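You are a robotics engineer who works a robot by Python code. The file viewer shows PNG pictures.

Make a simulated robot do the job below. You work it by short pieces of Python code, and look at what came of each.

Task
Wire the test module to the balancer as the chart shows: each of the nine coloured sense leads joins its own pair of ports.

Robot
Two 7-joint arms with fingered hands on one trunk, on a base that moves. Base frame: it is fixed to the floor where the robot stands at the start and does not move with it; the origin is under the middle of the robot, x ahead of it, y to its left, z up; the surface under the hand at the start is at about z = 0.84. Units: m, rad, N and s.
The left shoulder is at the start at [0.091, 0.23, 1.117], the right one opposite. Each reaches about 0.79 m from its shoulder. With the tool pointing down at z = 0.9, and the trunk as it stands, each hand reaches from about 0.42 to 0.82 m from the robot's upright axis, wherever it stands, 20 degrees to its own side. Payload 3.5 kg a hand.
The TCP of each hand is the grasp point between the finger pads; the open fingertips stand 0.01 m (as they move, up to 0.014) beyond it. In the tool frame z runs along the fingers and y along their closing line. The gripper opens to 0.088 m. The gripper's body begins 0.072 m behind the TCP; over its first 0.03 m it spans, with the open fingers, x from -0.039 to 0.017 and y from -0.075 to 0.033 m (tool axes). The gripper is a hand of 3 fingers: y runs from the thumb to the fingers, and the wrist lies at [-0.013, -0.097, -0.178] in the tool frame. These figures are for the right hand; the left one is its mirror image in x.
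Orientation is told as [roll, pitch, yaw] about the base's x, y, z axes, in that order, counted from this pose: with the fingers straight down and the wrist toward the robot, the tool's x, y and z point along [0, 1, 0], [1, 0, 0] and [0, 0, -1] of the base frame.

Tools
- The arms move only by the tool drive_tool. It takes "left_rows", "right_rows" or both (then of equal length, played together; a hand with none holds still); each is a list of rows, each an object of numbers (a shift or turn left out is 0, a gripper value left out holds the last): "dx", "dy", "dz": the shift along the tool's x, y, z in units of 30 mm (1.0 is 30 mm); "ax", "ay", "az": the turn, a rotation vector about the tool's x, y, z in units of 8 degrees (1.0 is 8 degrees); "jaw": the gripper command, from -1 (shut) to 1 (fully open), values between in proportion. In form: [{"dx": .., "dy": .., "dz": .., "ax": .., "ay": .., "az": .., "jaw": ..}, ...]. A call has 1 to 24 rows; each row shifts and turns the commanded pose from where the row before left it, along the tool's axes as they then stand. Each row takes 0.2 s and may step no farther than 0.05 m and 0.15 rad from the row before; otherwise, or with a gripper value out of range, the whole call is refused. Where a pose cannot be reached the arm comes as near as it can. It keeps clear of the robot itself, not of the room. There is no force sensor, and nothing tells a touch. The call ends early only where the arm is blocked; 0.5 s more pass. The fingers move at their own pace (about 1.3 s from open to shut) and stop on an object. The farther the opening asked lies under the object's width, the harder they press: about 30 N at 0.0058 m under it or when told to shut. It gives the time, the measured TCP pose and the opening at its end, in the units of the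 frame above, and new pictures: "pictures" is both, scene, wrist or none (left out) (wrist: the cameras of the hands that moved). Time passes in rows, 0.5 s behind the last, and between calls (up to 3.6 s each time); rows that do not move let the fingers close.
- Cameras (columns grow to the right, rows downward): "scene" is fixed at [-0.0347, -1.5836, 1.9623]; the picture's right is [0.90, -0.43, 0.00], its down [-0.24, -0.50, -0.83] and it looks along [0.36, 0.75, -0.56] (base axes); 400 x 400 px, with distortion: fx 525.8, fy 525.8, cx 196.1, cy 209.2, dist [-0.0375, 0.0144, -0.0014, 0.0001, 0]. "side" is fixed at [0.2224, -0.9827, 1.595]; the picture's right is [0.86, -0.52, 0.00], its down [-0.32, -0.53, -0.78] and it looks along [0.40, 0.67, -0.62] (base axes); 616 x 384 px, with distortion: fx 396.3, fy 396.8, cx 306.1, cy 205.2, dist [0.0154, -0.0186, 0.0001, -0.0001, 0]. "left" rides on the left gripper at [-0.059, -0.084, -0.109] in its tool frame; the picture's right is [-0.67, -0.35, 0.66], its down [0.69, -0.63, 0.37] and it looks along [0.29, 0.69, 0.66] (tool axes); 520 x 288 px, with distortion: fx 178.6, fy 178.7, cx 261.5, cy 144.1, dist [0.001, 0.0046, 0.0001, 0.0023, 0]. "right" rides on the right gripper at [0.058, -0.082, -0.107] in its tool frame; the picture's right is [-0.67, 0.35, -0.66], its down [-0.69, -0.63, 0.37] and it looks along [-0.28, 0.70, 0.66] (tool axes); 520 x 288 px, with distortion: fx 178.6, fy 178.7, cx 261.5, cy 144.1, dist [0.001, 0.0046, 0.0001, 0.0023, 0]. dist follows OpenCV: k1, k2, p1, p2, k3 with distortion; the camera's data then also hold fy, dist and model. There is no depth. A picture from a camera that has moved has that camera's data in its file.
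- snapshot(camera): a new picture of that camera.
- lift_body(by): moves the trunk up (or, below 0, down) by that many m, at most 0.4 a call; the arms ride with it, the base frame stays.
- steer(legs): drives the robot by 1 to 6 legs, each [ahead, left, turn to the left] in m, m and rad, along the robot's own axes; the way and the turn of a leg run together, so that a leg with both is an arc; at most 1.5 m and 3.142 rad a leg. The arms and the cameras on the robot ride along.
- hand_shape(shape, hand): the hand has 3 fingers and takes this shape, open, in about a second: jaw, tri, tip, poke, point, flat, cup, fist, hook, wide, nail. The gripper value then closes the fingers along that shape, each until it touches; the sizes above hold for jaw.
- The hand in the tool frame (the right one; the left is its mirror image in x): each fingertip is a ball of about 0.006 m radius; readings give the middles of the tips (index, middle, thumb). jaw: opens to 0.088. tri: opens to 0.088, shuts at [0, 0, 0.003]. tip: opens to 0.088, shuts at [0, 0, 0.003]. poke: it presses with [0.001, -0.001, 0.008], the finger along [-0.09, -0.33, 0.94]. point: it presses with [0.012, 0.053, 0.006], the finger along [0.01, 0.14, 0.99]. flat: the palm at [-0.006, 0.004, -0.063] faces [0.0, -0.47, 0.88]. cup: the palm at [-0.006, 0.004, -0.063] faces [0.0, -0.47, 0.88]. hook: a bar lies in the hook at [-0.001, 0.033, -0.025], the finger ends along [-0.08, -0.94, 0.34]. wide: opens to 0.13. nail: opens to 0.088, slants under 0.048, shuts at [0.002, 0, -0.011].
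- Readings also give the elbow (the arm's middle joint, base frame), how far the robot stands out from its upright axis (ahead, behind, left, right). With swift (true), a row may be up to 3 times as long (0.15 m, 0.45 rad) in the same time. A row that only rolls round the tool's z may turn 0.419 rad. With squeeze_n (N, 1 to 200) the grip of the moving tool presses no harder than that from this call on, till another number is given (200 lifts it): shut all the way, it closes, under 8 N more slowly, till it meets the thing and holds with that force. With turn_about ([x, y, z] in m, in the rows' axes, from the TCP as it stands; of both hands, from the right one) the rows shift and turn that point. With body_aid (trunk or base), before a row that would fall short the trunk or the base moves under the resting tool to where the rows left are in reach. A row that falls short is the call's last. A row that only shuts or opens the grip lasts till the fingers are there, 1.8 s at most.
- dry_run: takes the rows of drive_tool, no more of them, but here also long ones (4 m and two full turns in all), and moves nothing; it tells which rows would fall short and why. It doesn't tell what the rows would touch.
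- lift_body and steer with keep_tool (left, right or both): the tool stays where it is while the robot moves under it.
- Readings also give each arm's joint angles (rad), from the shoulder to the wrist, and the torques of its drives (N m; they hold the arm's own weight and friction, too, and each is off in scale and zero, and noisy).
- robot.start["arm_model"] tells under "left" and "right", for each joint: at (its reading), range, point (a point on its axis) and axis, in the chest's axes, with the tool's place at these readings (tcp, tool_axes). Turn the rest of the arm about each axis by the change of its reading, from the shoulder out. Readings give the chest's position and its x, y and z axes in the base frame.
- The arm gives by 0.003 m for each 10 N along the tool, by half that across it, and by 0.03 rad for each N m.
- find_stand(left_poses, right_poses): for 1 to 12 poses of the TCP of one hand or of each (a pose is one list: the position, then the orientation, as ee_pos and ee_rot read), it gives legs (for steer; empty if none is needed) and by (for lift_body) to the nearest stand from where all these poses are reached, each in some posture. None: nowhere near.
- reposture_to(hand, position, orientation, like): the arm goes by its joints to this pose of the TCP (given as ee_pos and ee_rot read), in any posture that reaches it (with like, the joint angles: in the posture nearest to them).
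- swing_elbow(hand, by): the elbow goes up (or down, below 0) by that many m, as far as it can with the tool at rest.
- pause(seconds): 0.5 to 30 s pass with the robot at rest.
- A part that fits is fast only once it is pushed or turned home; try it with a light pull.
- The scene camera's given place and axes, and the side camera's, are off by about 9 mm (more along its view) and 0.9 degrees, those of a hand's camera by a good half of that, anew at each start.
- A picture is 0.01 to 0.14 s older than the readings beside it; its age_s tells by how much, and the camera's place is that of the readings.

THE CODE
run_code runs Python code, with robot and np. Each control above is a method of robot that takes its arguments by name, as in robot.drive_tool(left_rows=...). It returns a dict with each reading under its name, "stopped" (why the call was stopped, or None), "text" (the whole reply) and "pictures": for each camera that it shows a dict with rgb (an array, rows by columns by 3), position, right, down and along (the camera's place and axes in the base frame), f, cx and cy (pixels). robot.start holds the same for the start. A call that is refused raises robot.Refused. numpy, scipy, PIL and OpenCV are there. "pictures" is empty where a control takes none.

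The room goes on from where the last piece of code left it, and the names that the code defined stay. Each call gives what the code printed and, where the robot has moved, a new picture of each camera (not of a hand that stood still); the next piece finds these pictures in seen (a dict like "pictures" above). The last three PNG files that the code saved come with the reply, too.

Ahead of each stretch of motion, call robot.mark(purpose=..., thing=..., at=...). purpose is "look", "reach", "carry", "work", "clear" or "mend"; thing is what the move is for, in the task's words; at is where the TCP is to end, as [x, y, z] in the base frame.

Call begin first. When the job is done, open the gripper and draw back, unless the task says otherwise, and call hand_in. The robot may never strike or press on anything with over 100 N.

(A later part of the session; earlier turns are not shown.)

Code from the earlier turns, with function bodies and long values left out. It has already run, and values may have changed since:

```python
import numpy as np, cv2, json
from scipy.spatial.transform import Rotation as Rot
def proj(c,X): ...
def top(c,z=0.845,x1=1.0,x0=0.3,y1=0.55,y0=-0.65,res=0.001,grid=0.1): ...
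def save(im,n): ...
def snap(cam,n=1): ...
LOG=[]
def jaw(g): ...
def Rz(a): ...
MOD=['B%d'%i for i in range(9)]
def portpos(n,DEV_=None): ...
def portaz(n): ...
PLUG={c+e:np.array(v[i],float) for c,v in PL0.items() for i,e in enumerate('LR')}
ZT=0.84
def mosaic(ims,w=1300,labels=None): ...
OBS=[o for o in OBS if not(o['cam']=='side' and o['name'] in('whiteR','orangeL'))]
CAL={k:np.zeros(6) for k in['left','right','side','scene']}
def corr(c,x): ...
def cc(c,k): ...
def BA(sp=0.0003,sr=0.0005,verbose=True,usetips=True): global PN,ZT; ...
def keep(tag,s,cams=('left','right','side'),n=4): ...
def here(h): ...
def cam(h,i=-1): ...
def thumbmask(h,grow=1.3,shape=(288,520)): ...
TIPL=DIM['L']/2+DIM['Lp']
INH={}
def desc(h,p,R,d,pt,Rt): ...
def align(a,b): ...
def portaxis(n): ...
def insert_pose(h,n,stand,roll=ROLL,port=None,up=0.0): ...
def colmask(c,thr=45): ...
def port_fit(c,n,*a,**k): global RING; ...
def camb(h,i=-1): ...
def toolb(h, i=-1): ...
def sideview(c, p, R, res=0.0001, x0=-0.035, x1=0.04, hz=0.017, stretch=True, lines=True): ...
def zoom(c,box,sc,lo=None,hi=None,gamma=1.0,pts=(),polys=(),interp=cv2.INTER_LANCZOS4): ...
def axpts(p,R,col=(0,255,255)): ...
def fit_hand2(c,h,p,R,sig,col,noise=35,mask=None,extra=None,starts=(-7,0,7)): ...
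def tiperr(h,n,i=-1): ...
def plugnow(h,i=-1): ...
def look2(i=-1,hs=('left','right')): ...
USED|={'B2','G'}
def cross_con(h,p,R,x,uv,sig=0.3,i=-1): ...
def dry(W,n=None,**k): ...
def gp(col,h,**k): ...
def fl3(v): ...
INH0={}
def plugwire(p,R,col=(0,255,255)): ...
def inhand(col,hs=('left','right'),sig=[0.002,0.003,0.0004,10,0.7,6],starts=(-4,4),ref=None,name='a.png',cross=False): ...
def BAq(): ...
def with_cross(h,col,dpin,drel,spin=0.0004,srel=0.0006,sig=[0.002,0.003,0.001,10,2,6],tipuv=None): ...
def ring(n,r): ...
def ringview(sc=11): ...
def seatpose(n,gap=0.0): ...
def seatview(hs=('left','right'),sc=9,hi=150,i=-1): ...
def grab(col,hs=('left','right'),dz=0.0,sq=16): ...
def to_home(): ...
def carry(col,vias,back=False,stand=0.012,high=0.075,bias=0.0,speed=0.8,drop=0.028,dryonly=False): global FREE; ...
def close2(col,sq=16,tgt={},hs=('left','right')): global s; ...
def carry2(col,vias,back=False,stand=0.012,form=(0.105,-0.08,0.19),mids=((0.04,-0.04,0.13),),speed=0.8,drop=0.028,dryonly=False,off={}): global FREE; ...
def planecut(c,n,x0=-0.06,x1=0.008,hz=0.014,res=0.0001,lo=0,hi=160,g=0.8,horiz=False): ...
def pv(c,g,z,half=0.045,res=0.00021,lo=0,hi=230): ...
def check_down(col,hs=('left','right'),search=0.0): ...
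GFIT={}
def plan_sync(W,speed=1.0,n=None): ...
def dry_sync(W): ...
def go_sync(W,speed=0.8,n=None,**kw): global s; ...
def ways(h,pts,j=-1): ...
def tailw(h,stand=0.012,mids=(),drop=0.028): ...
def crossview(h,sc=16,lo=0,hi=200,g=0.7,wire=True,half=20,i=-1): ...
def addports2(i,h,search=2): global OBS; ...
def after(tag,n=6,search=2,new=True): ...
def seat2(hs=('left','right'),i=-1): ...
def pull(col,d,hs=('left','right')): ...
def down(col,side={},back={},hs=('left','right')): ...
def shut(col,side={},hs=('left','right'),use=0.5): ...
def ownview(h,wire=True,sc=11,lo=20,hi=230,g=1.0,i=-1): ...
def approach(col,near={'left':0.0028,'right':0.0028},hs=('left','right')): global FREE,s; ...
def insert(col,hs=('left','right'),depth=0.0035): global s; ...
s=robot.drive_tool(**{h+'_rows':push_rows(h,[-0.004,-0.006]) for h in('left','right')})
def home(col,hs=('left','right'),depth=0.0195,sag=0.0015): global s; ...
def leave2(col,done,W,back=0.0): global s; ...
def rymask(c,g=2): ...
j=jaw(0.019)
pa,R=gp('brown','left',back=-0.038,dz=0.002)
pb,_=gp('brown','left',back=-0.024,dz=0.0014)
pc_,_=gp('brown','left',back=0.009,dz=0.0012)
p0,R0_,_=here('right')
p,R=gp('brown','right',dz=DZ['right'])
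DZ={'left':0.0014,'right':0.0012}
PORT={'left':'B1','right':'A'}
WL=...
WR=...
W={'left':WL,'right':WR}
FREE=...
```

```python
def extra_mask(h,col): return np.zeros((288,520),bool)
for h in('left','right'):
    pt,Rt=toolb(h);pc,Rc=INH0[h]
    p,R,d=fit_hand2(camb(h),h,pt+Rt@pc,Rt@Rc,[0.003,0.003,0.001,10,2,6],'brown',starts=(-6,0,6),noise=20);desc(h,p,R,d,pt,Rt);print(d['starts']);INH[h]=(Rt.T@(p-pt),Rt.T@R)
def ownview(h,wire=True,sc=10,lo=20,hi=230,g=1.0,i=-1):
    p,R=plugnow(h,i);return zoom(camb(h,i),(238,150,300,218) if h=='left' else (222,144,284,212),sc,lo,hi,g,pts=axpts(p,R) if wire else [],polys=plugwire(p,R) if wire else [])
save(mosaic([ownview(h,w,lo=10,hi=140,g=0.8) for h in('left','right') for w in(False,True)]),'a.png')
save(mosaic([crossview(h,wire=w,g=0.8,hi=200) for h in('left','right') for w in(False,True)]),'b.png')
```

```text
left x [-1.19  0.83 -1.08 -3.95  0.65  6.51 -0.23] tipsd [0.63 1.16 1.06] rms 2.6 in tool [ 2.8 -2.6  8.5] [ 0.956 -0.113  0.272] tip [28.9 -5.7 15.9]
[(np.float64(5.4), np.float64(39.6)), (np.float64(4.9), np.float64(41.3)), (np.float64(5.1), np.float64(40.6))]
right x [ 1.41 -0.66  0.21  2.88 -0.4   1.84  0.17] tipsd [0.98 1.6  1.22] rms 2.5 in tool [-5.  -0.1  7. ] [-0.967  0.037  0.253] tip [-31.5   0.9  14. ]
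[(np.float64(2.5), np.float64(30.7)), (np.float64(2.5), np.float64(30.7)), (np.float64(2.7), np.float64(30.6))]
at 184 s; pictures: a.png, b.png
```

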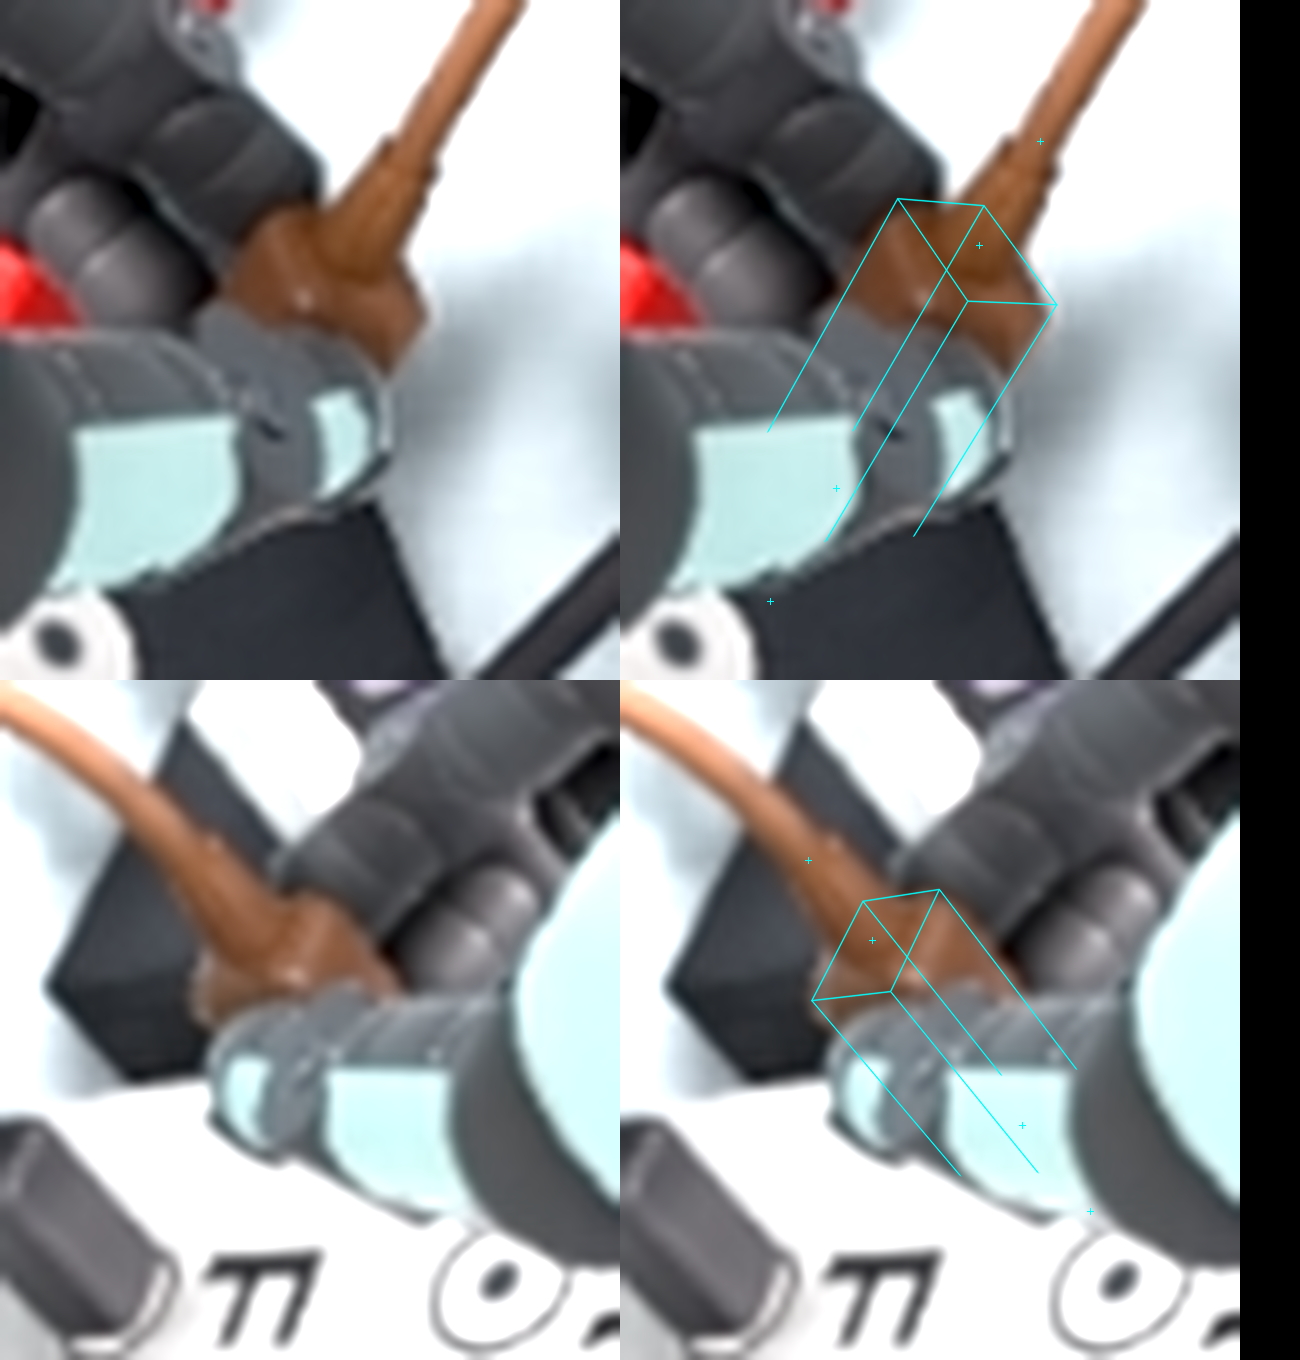

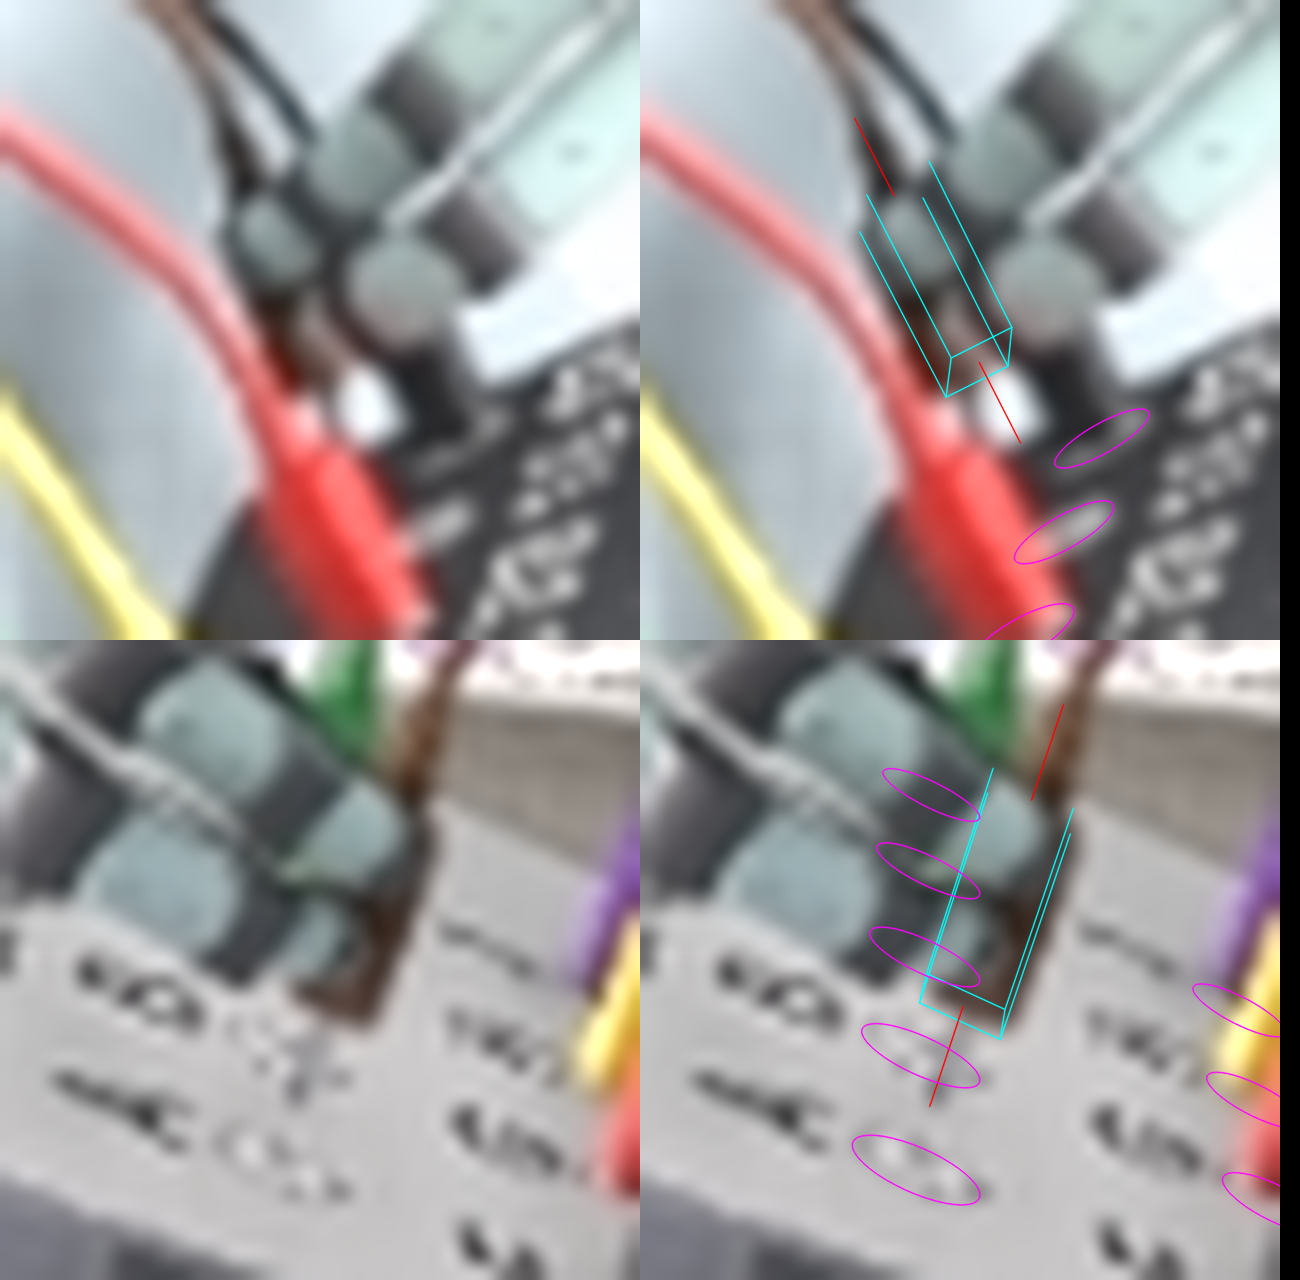

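```python
cl=corr(snap('left',24),CAL['left']+PN[(len(LOG)-1,'left')]);cr=corr(snap('right',24),CAL['right']+PN[(len(LOG)-1,'right')]);csd=cc(snap('side',24),'side')
p,R=plugnow('left');u=proj(csd,p)
ims=[zoom(cl,(240,194,272,222),20,22,60,1.0),planecut(cr,'B1',x0=-0.066,x1=0.004,hz=0.022,res=0.00011,lo=20,hi=230,g=1.0),planecut(csd,'B1',x0=-0.066,x1=0.004,hz=0.022,res=0.00011,lo=10,hi=200),planecut(cl,'B1',x0=-0.066,x1=0.004,hz=0.022,res=0.00011,lo=10,hi=200)]
save(mosaic(ims),'a.png');print(np.array(cr['position'])-p)
```

```text
[-0.1168 -0.408   0.1453]
at 186 s; pictures: a.png
```

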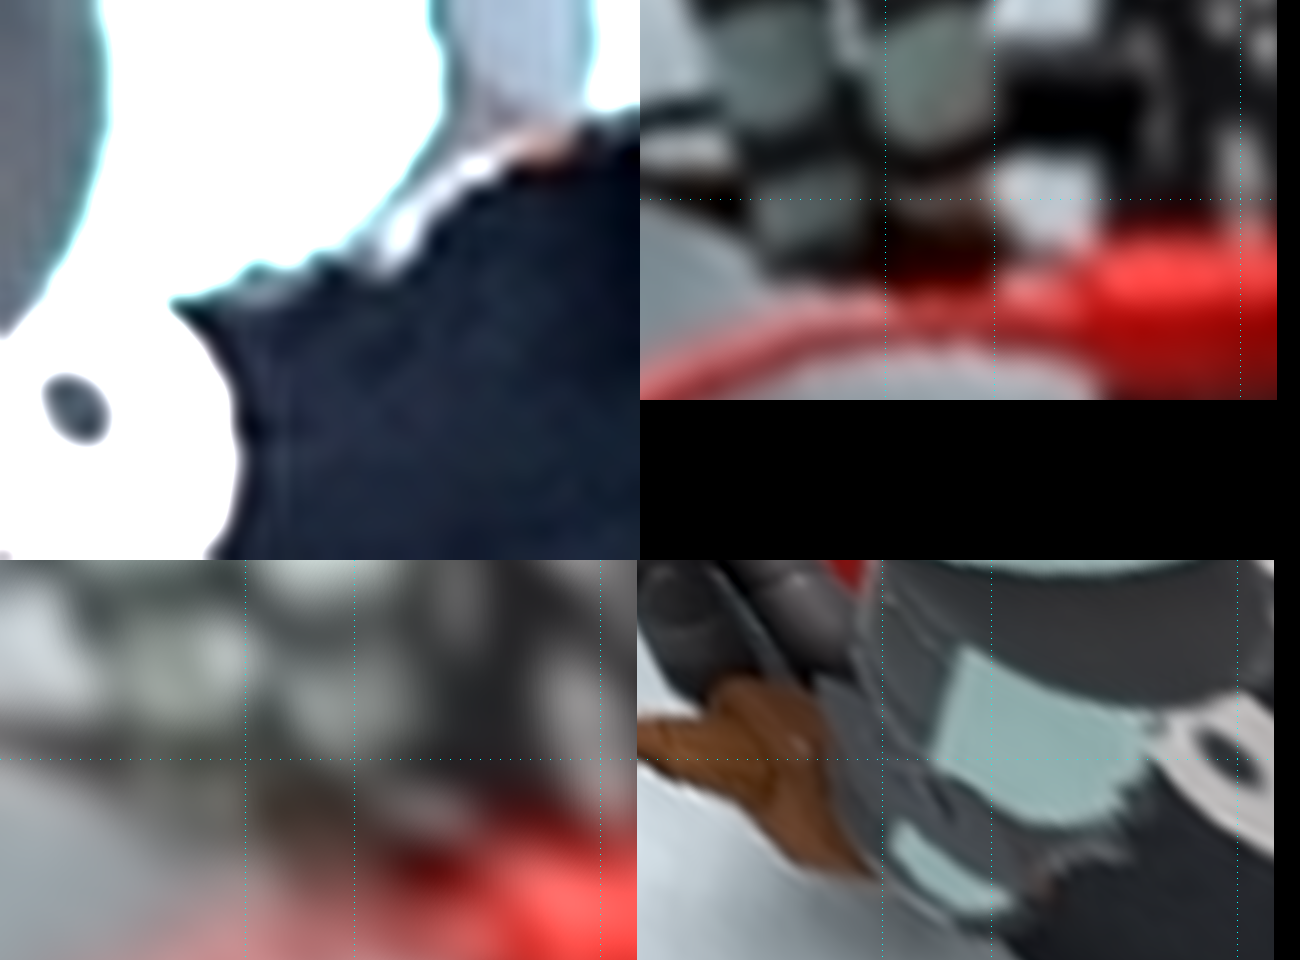

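```python
h='left';pt,Rt=toolb(h);p0,R0_=plugnow(h);res=[]
c2=camb('right');Z=np.array([0,0,1e-3]);n='B1'
u1=proj(c2,portpos(n)+portaxis(n)*-0.019+Z*-6.2);k=np.linalg.norm(proj(c2,p0+Z)-proj(c2,p0))*1000
for use in('none','tip','cross','both'):
    def ex(p,R):
        o=[]
        if use in('tip','both'): o+=list((proj(cl,p+R[:,0]*(TIPL-0.002))-[258.8,204.8])/[0.6,0.9])
        if use in('cross','both'): o+=list(np.atleast_1d(cross_con(h,p,R,TIPL-0.006,u1,0.0007*k)))
        return np.array(o)
    R1=R0_@Rot.from_euler('zy',[-5,8],degrees=True).as_matrix()
    p,R,d=fit_hand2(cl,h,p0+[0,0,-0.001],R1,[0.003,0.003,0.003,12,10,6],'brown',starts=(0,),noise=20,extra=ex);desc(h,p,R,d,pt,Rt)
    e=Rz(portaz(n)).T@(p+R[:,0]*TIPL-portpos(n));a=Rz(portaz(n)).T@R[:,0];print(use,(e*1000).round(1),np.degrees(a[1:]).round(1),proj(cl,p+R[:,0]*(TIPL-0.002)).round(1));res.append((p,R))
INH[h]=(Rt.T@(p-pt),Rt.T@R)
save(mosaic([zoom(cl,(238,150,300,218),10,10,140,0.8,pts=axpts(p,R),polys=plugwire(p,R)),crossview('left',g=0.8),zoom(csd,(278,115,308,145),20,0,220,0.9,pts=axpts(p,R),polys=plugwire(p,R)+[(ring(k_,0.0082),(255,0,255)) for k_ in MOD])]),'a.png')
```

```text
left x [ 0.03 -1.54 -1.63  0.66  3.69 -0.25 -0.2 ] tipsd [0.96 1.44 1.38] rms 2.6 in tool [ 1.9 -1.  10.9] [ 0.888 -0.012  0.459] tip [26.3 -1.4 23.5]
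none [-14.3  -0.3  -9.2] [ -0.2 -12.1] [259.3 204. ]
left x [-0.19 -1.2  -1.22  0.31  2.74  0.57 -0.22] tipsd [0.84 0.76 0.8 ] rms 2.6 in tool [ 1.9 -1.4 10.4] [ 0.895 -0.027  0.445] tip [26.4 -2.1 22.6]
tip [-14.3   0.6  -8.4] [  0.7 -11.2] [258.8 204.7]
left x [-0.78 -0.66 -0.59  0.64  2.21  0.89 -0.26] tipsd [1.   0.91 0.63] rms 2.6 in tool [ 1.6 -1.9  9.6] [ 0.899 -0.033  0.437] tip [26.2 -2.8 21.6]
cross [-14.8   1.4  -7.6] [  1.  -10.8] [258.5 205. ]
left x [-0.97 -0.56 -0.52  1.18  2.61  0.6  -0.26] tipsd [0.75 0.61 0.52] rms 2.5 in tool [ 1.4 -2.   9.5] [ 0.896 -0.028  0.443] tip [26.  -2.8 21.6]
both [-15.    1.3  -7.7] [  0.7 -11.1] [258.7 204.9]
at 186 s; pictures: a.png
```

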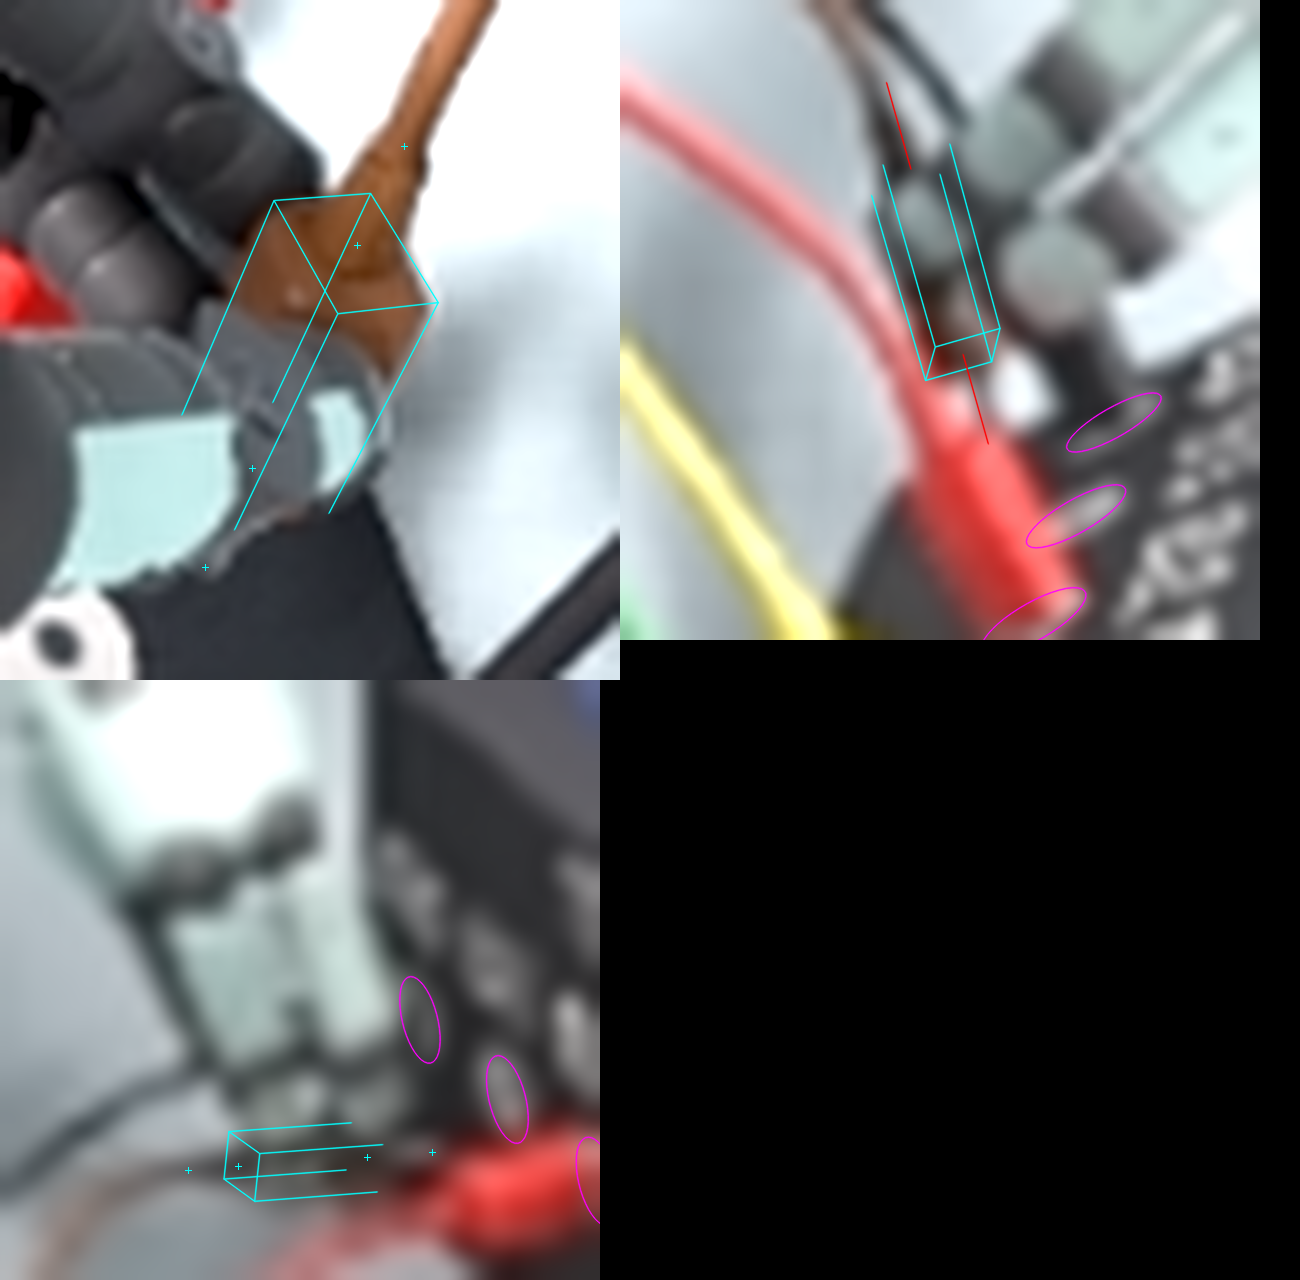

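```python
i=len(LOG)-1;c=cam('left',i);r=port_fit(c,'A',search=2,mask=colmask(c));print((r['uv']-proj(c,portpos('A'))).round(2),r['q'],r['frac'])
OBS.append(dict(i=i,cam='left',name='A',uv=r['uv'],sig=0.3));BAq()
with_cross('left','brown',0.0,-0.7,sig=[0.001,0.001,0.001,5,2,2],tipuv=np.array([258.7,205.2]))
p,R=plugnow('right');save(sideview(camb('left'),p,R),'a.png');tiperr('right','A')
W={}
for h in('left',):
    p,R,j=here(h);W[h]=[(p,R,j),(*insert_pose(h,PORT[h],0.003),j),(*insert_pose(h,PORT[h],-0.012),j)]
dry(W,n=8)
```

```text
[ 0.26 -0.13] 0.33442434482009814 1.0625
left x [ 0.64  0.22 -0.31  2.31 -0.52 -0.48 -0.28] tipsd [0.47 0.54 0.31] rms 2.8 in tool [ 1.9 -2.3 10.1] [ 0.9   -0.02   0.435] tip [26.5 -2.8 22. ]
left B1 tip along/left/up mm [-14.25   1.25  -7.86] axis yaw/pitch deg [  0.3 -10.6]
right A tip along/left/up mm [-9.25  1.48  1.02] axis yaw/pitch deg [1.7 0.5]
every row is in reach
at 186 s; pictures: scene, side, a.png
```

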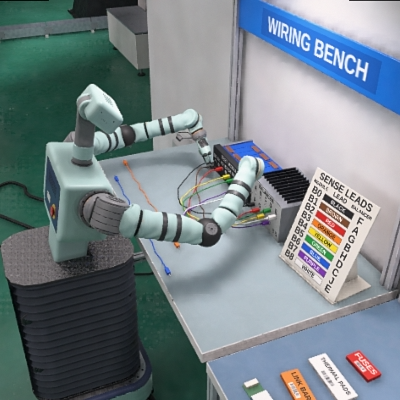

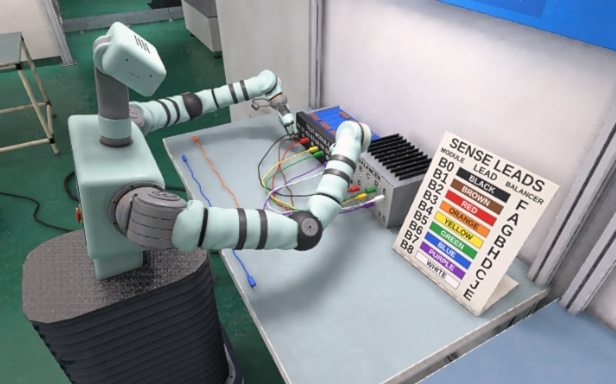

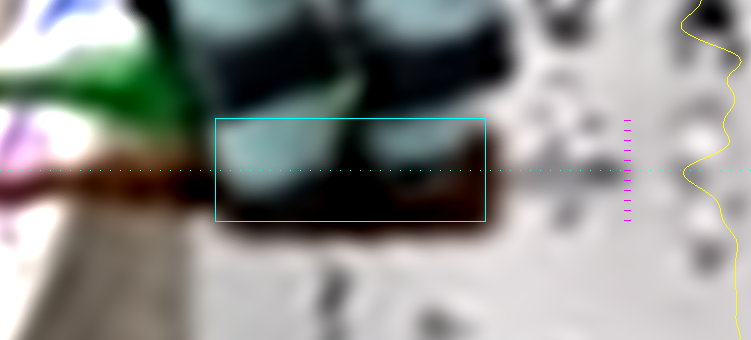

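```python
with_cross('right','brown',0.0,-1.1,sig=[0.002,0.003,0.0015,10,4,6])
def aim(h,stand,off=(0,0)):
    p,R=toolb(h);pc,Rc=INH[h];tip=pc+Rc[:,0]*TIPL;n=PORT[h];Rn=align(R@Rc[:,0],portaxis(n))@R
    return portpos(n)+Rz(portaz(n))@[-stand,off[0],off[1]]-Rn@tip,Rn
def approach(col,near={'left':0.0028,'right':0.0028},hs=('left','right'),n=3):
    global s,FREE
    robot.mark(purpose='work',thing='%s sense lead plugs into %s'%(col,' and '.join(PORT[h] for h in hs)),at=fl3(insert_pose(hs[0],PORT[hs[0]],-0.014)[0]))
    W={h:[(*toolb(h),-1),(*aim(h,near[h]),-1)] for h in hs}
    go_sync(W,n=n);FREE=s;after('near_'+col,n=10);save(look2(),'a.png')
approach('brown',near={'left':0.0045,'right':0.003},n=4)
for h in('left','right'):
    pt,Rt=toolb(h);p,R,d=fit_hand2(camb(h),h,*plugnow(h),[0.001,0.001,0.0005,5,2,2],'brown',starts=(0,),noise=25);desc(h,p,R,d,pt,Rt)
save(mosaic([planecut(cc(snap('side',16),'side'),'B1',x0=-0.056,x1=0.012,hz=0.022,res=0.00011,lo=10,hi=200),zoom(camb('left'),(240,190,272,218),18,22,160,0.8,pts=axpts(*plugnow('left')),polys=[(ring('B1',0.0025),(255,0,255)),(ring('B1',0.0082),(255,0,255))])]),'b.png')
```

```text
right x [ 0.23  0.5  -0.51  0.66 -1.35 -0.77  0.15] tipsd [1.14 1.74 0.45] rms 2.5 in tool [-5.1  0.4  7.6] [-0.973  0.024  0.231] tip [-31.7   1.1  13.9]
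right A tip along/left/up mm [-9.04  1.61  1.17] axis yaw/pitch deg [0.8 1.8]
rows 4 stopped None
80 near_brown left fused [0.8547 0.1374 0.8962] err mm [ 0.5 -0.5 -0.3] mrad [-4.  2. -1.]
80 near_brown right fused [ 0.8393 -0.1798  0.9404] err mm [-1.5  0.3 -0.2] mrad [-1.  4.  5.]
ports left B1(-0.8,0.7)
ports right B6(-0.3,-0.4) A(-0.2,-0.1) B(-0.4,-0.0)
left B1 tip along/left/up mm [-4.48 -0.72 -0.97] axis yaw/pitch deg [-0.1 -0.1]
right A tip along/left/up mm [-3.87  0.54 -0.37] axis yaw/pitch deg [ 0.2 -0.2]
left x [ 0.33 -0.63  0.18  1.9   0.67  0.72 -0.01] tipsd [0.59 0.95 0.85] rms 2.9 in tool [ 2.2 -1.6 10.1] [ 0.895 -0.033  0.445] tip [26.8 -2.5 22.3]
right x [ 0.31 -0.26  0.02 -0.34  0.27  0.03  0.24] tipsd [0.68 1.04 0.97] rms 2.9 in tool [-5.4  0.2  7.6] [-0.972  0.024  0.235] tip [-32.    0.8  14.1]
at 190 s; pictures: scene, right, left, side, a.png, b.png
```

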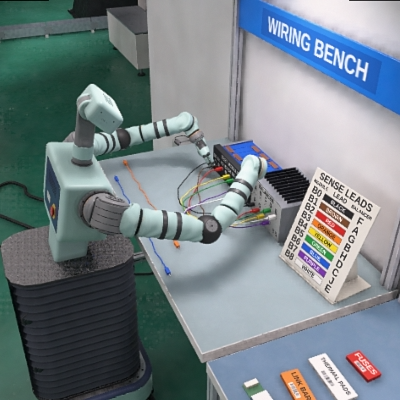

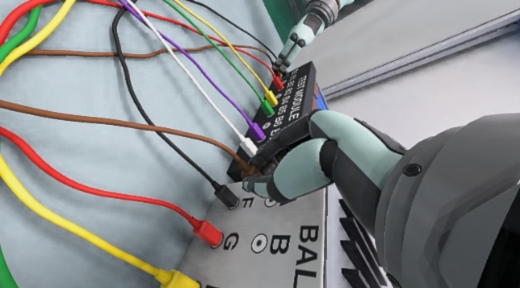

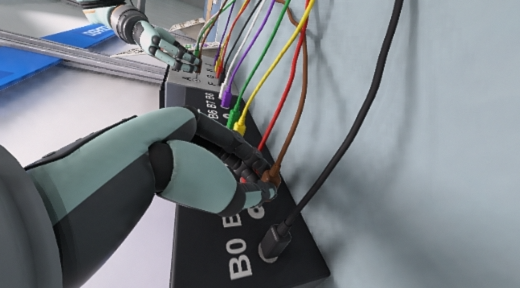

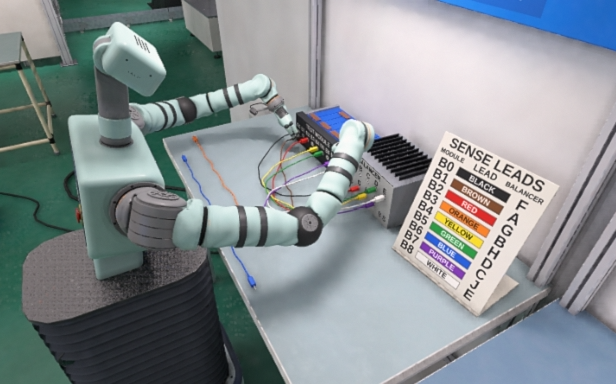

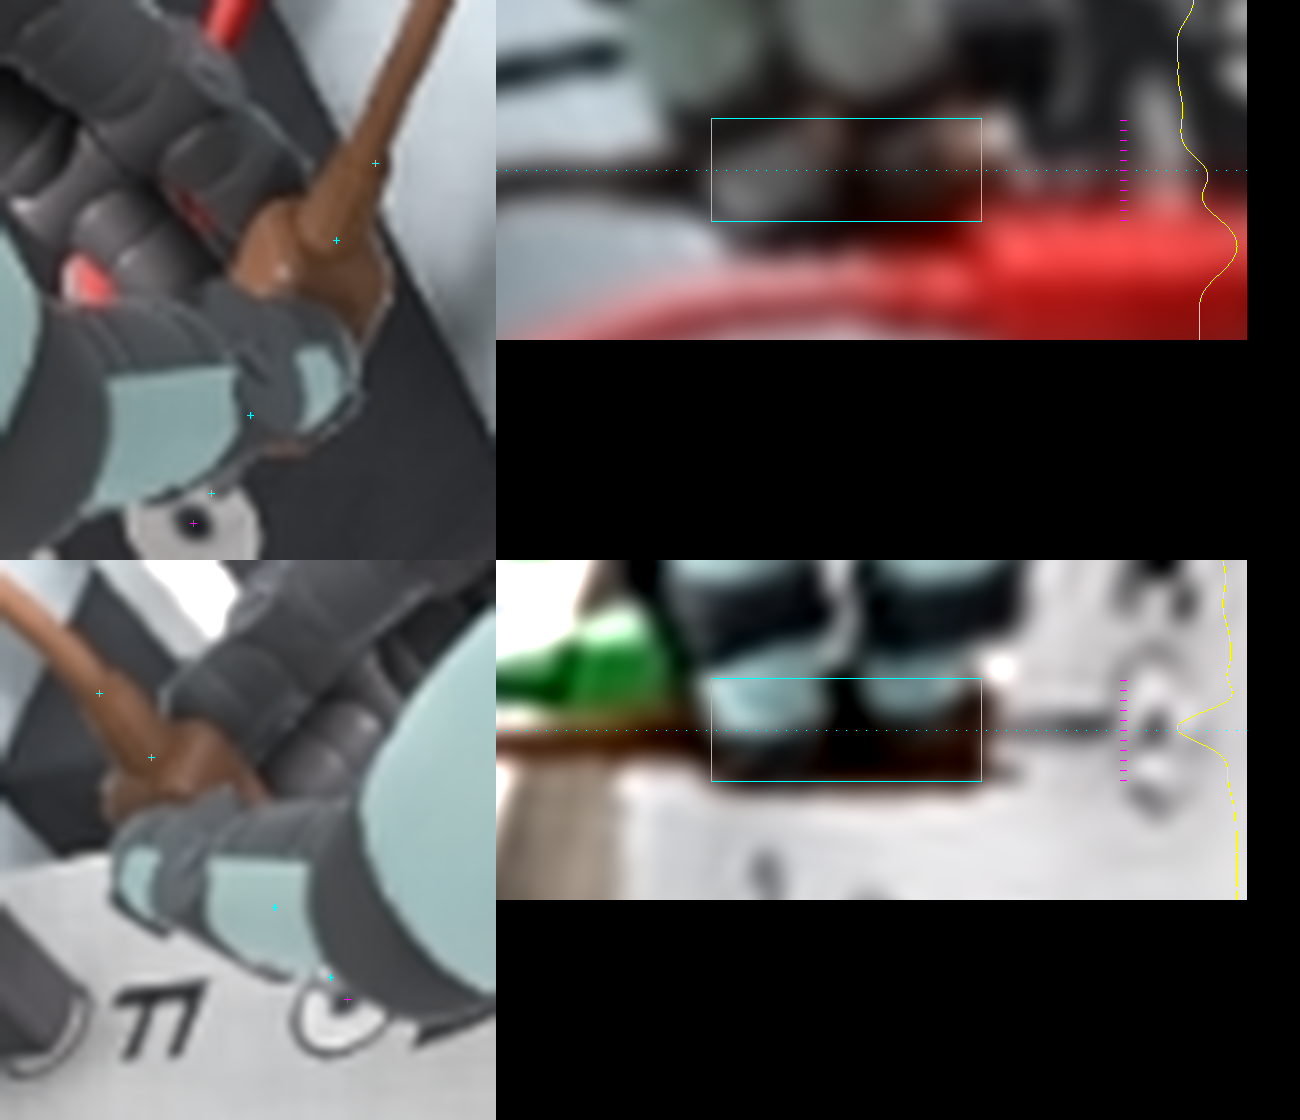

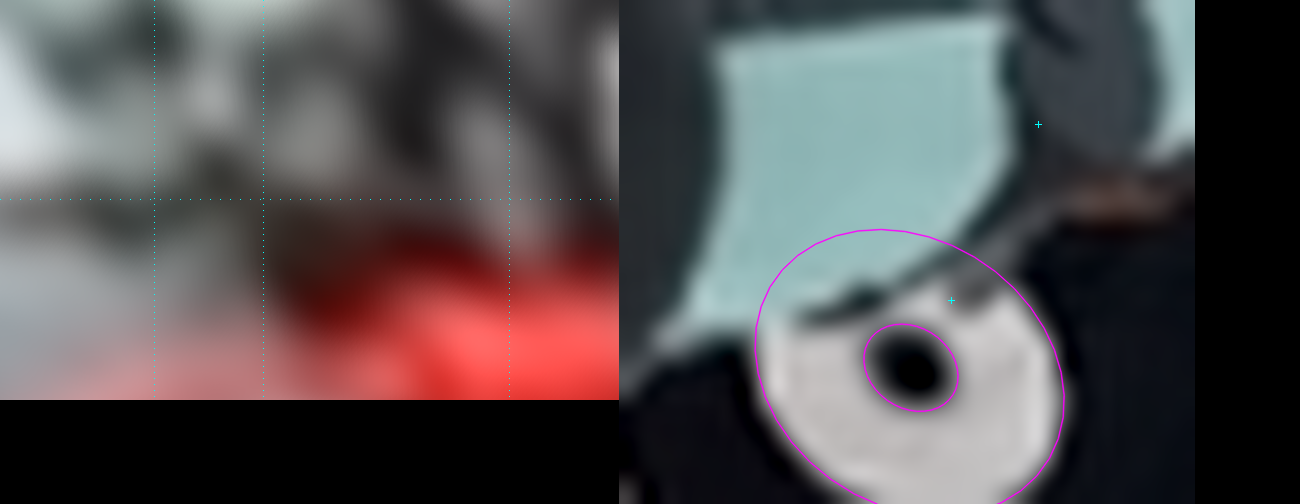

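```python
with_cross('left','brown',-0.8,-0.6,sig=[0.001,0.001,0.001,5,2,2],tipuv=np.array([258.8,205.2]))
insert('brown',depth=0.004)
```

```text
left x [ 0.62 -0.87 -0.23  1.88  0.97  1.11  0.04] tipsd [0.51 0.54 0.3 ] rms 3.0 in tool [ 2.3 -1.4 10.6] [ 0.893 -0.039  0.449] tip [26.8 -2.5 22.9]
left B1 tip along/left/up mm [-3.86 -1.1  -1.63] axis yaw/pitch deg [ 1.  -1.1]
left B1 tip along/left/up mm [-3.86 -1.1  -1.63] axis yaw/pitch deg [ 1.  -1.1]
right A tip along/left/up mm [-3.87  0.54 -0.37] axis yaw/pitch deg [ 0.2 -0.2]
81 in_brown left fused [0.8615 0.1373 0.8983] err mm [-0.7 -0.6  1. ] mrad [-1. -0.  0.]
81 in_brown right fused [ 0.8462 -0.1808  0.9411] err mm [-1.5  0.1  0.4] mrad [ 1. -0.  1.]
ports left 
ports right B6(0.1,-0.6) B(-0.1,-0.9)
left B1 tip along/left/up mm [ 3.35 -0.65  1.05] axis yaw/pitch deg [ 1.  -1.1]
right A tip along/left/up mm [ 3.18 -0.39  0.19] axis yaw/pitch deg [ 0.3 -0.2]
left force [ 2.7 -0.2 -1.2] [[-0.0055, 0.01, 0.0045], [0.0086, 0.0083, 0.004], [-0.0008, -0.01, 0.0021]]
right force [ 2.4 -0.2 -0.8] [[0.0048, 0.0101, 0.0032], [-0.0089, 0.0105, 0.0023], [0.0002, -0.0094, 0.0025]]
at 192 s; pictures: scene, right, left, side, a.png
```

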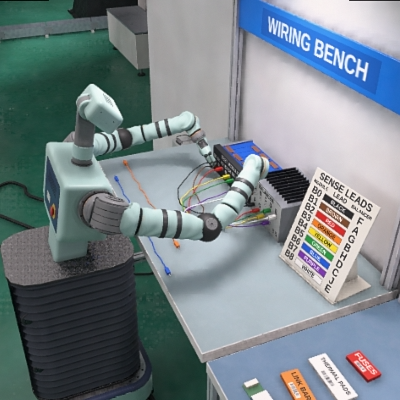

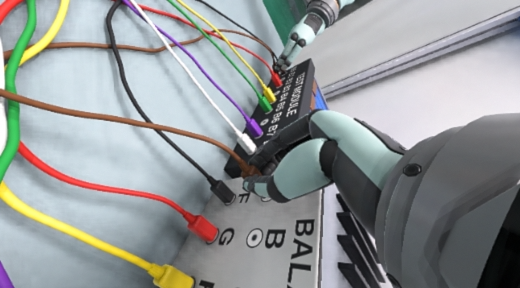

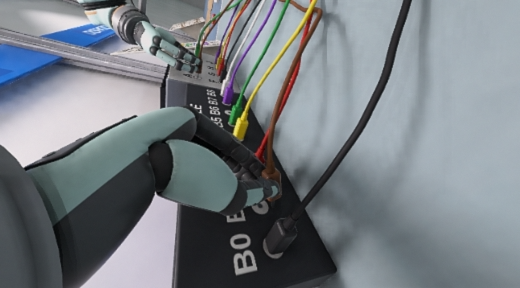

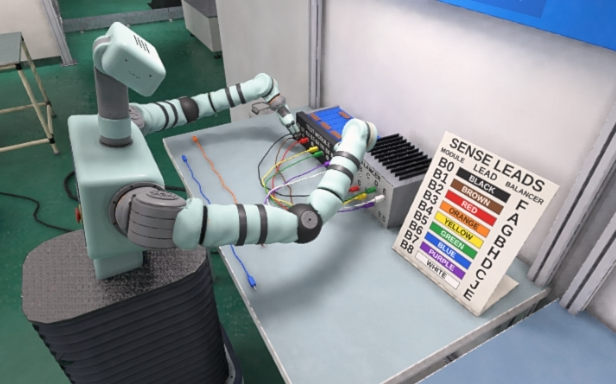

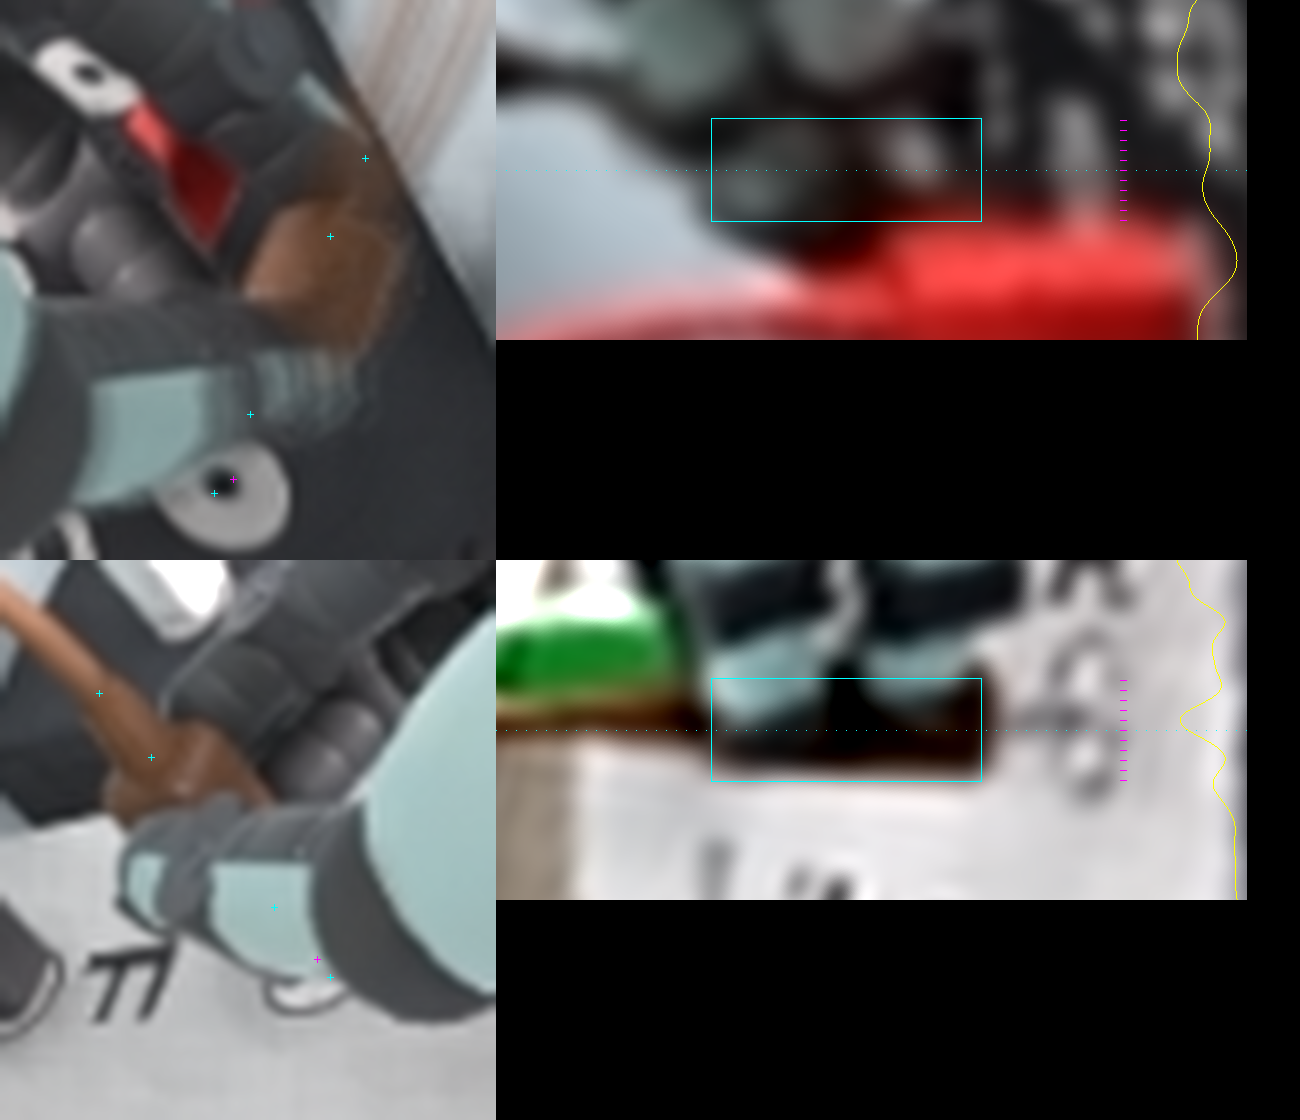

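```python
r=robot.snapshot(camera='left');print(r.get('left_fingertips'),r.get('time'))
cl=cc(snap('left',2),'left');csd=cc(snap('side',4),'side');cr=cc(snap('right',2),'right')
save(mosaic([zoom(cl,(200,100,360,280),4,0,200,0.8),zoom(csd,(268,110,318,160),13,0,230,0.9),zoom(cr,(250,30,310,100),9,0,220,0.9)]),'a.png')
```

```text
None None
at 193 s; pictures: a.png
```

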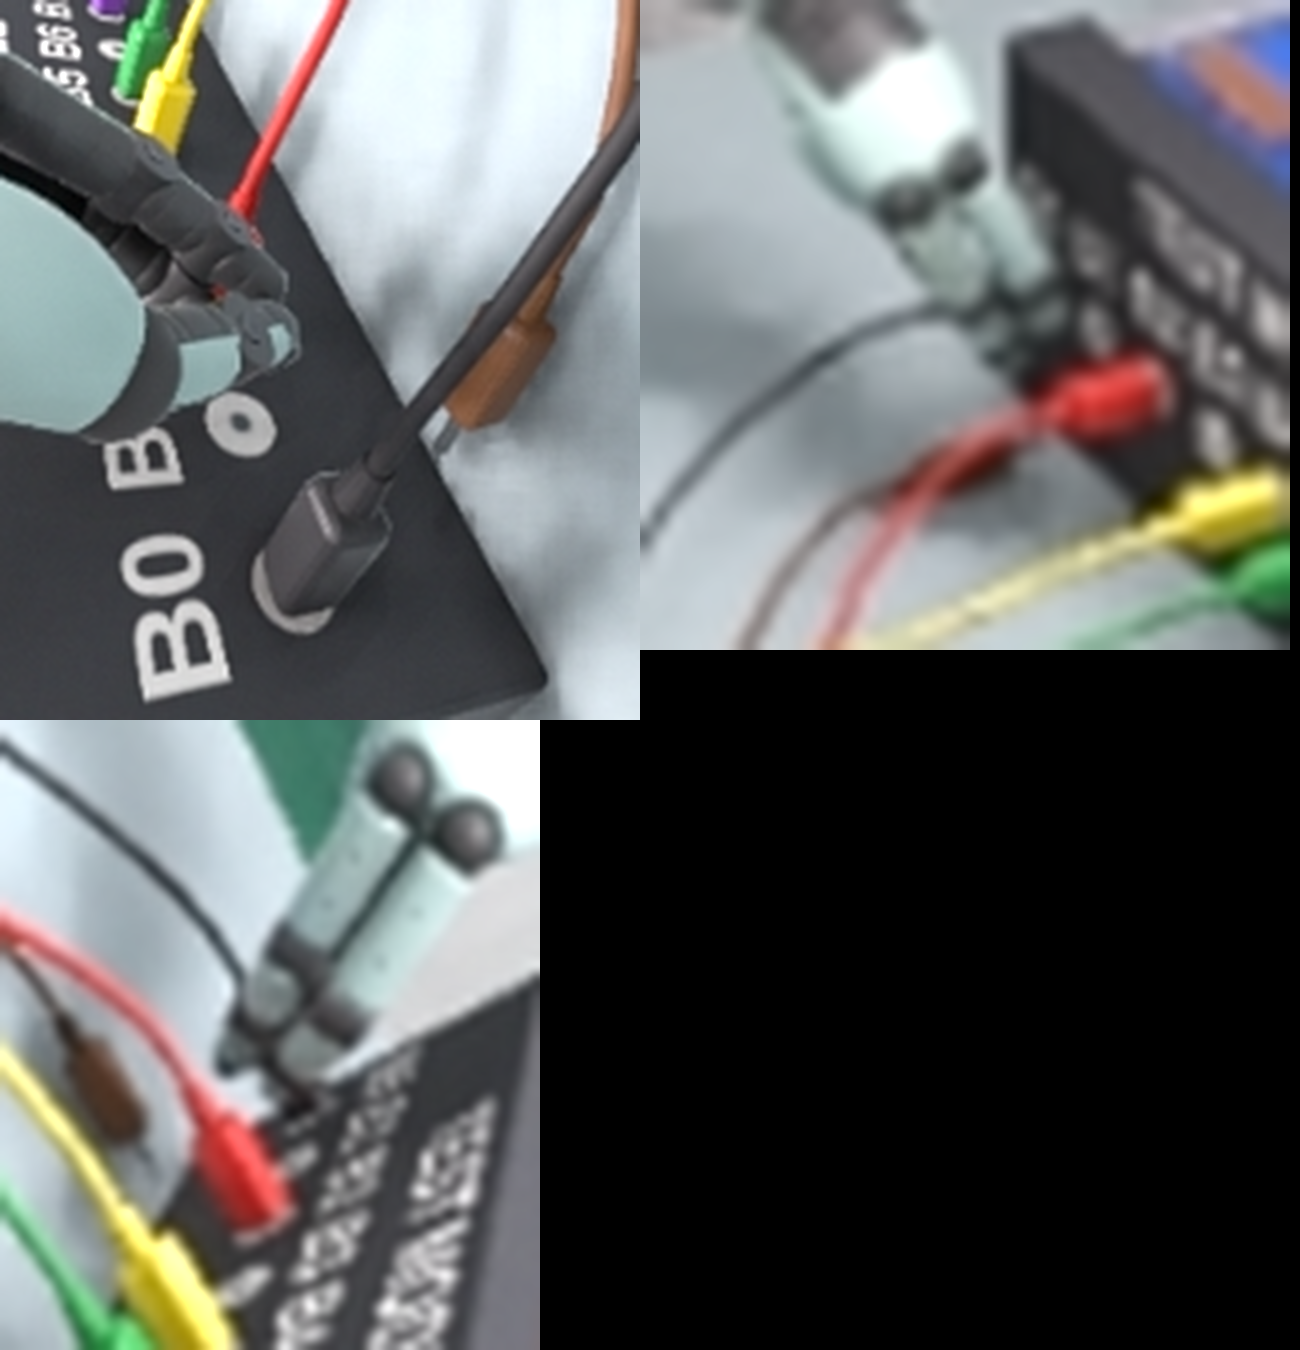

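```python
USED.discard('B1')
robot.mark(purpose='work',thing='brown sense lead plug into A',at=fl3(insert_pose('right','A',-0.014)[0]))
r=home('brown',hs=('right',),depth=0.020)
print(s['left_fingertips'])
c=cam('left');save(mosaic([pv(c,[0.85,0.14],ZT+0.005,half=0.062,res=0.0002),pv(cam('right'),[0.85,0.14],ZT+0.005,half=0.062,res=0.0002)]),'b.png')
```

```text
right A tip along/left/up mm [ 3.18 -0.39  0.19] axis yaw/pitch deg [ 0.3 -0.2]
82 home_brown left fused [0.8593 0.1365 0.8994] err mm [-2.9 -1.4  2.2] mrad [-1. -2. -1.]
82 home_brown right fused [ 0.8584 -0.1818  0.941 ] err mm [-5.3  0.8  2.1] mrad [1. 2. 2.]
ports left B1(-1.1,-0.1)
ports right B6(-0.1,-0.6) B(-0.5,-0.2)
left B1 tip along/left/up mm [ 1.   -1.26  1.5 ] axis yaw/pitch deg [ 0.9 -1. ]
right A tip along/left/up mm [15.55  0.63 -0.06] axis yaw/pitch deg [ 0.4 -0.2]
right force [15.4 -0.4 -1. ] [[0.0048, 0.0101, 0.0032], [-0.0091, 0.0106, 0.0024], [0.0015, -0.0088, 0.0018]]
A gap mm 0.33 [ 0.2  0.1 -2.   0.9 -0.9] roll 6 rms 3.7
[[-0.0058, 0.0026, 0.0038], [0.008, 0.0009, 0.0022], [-0.0005, 0.001, 0.0012]]
at 195 s; pictures: scene, right, left, side, a.png, b.png
```

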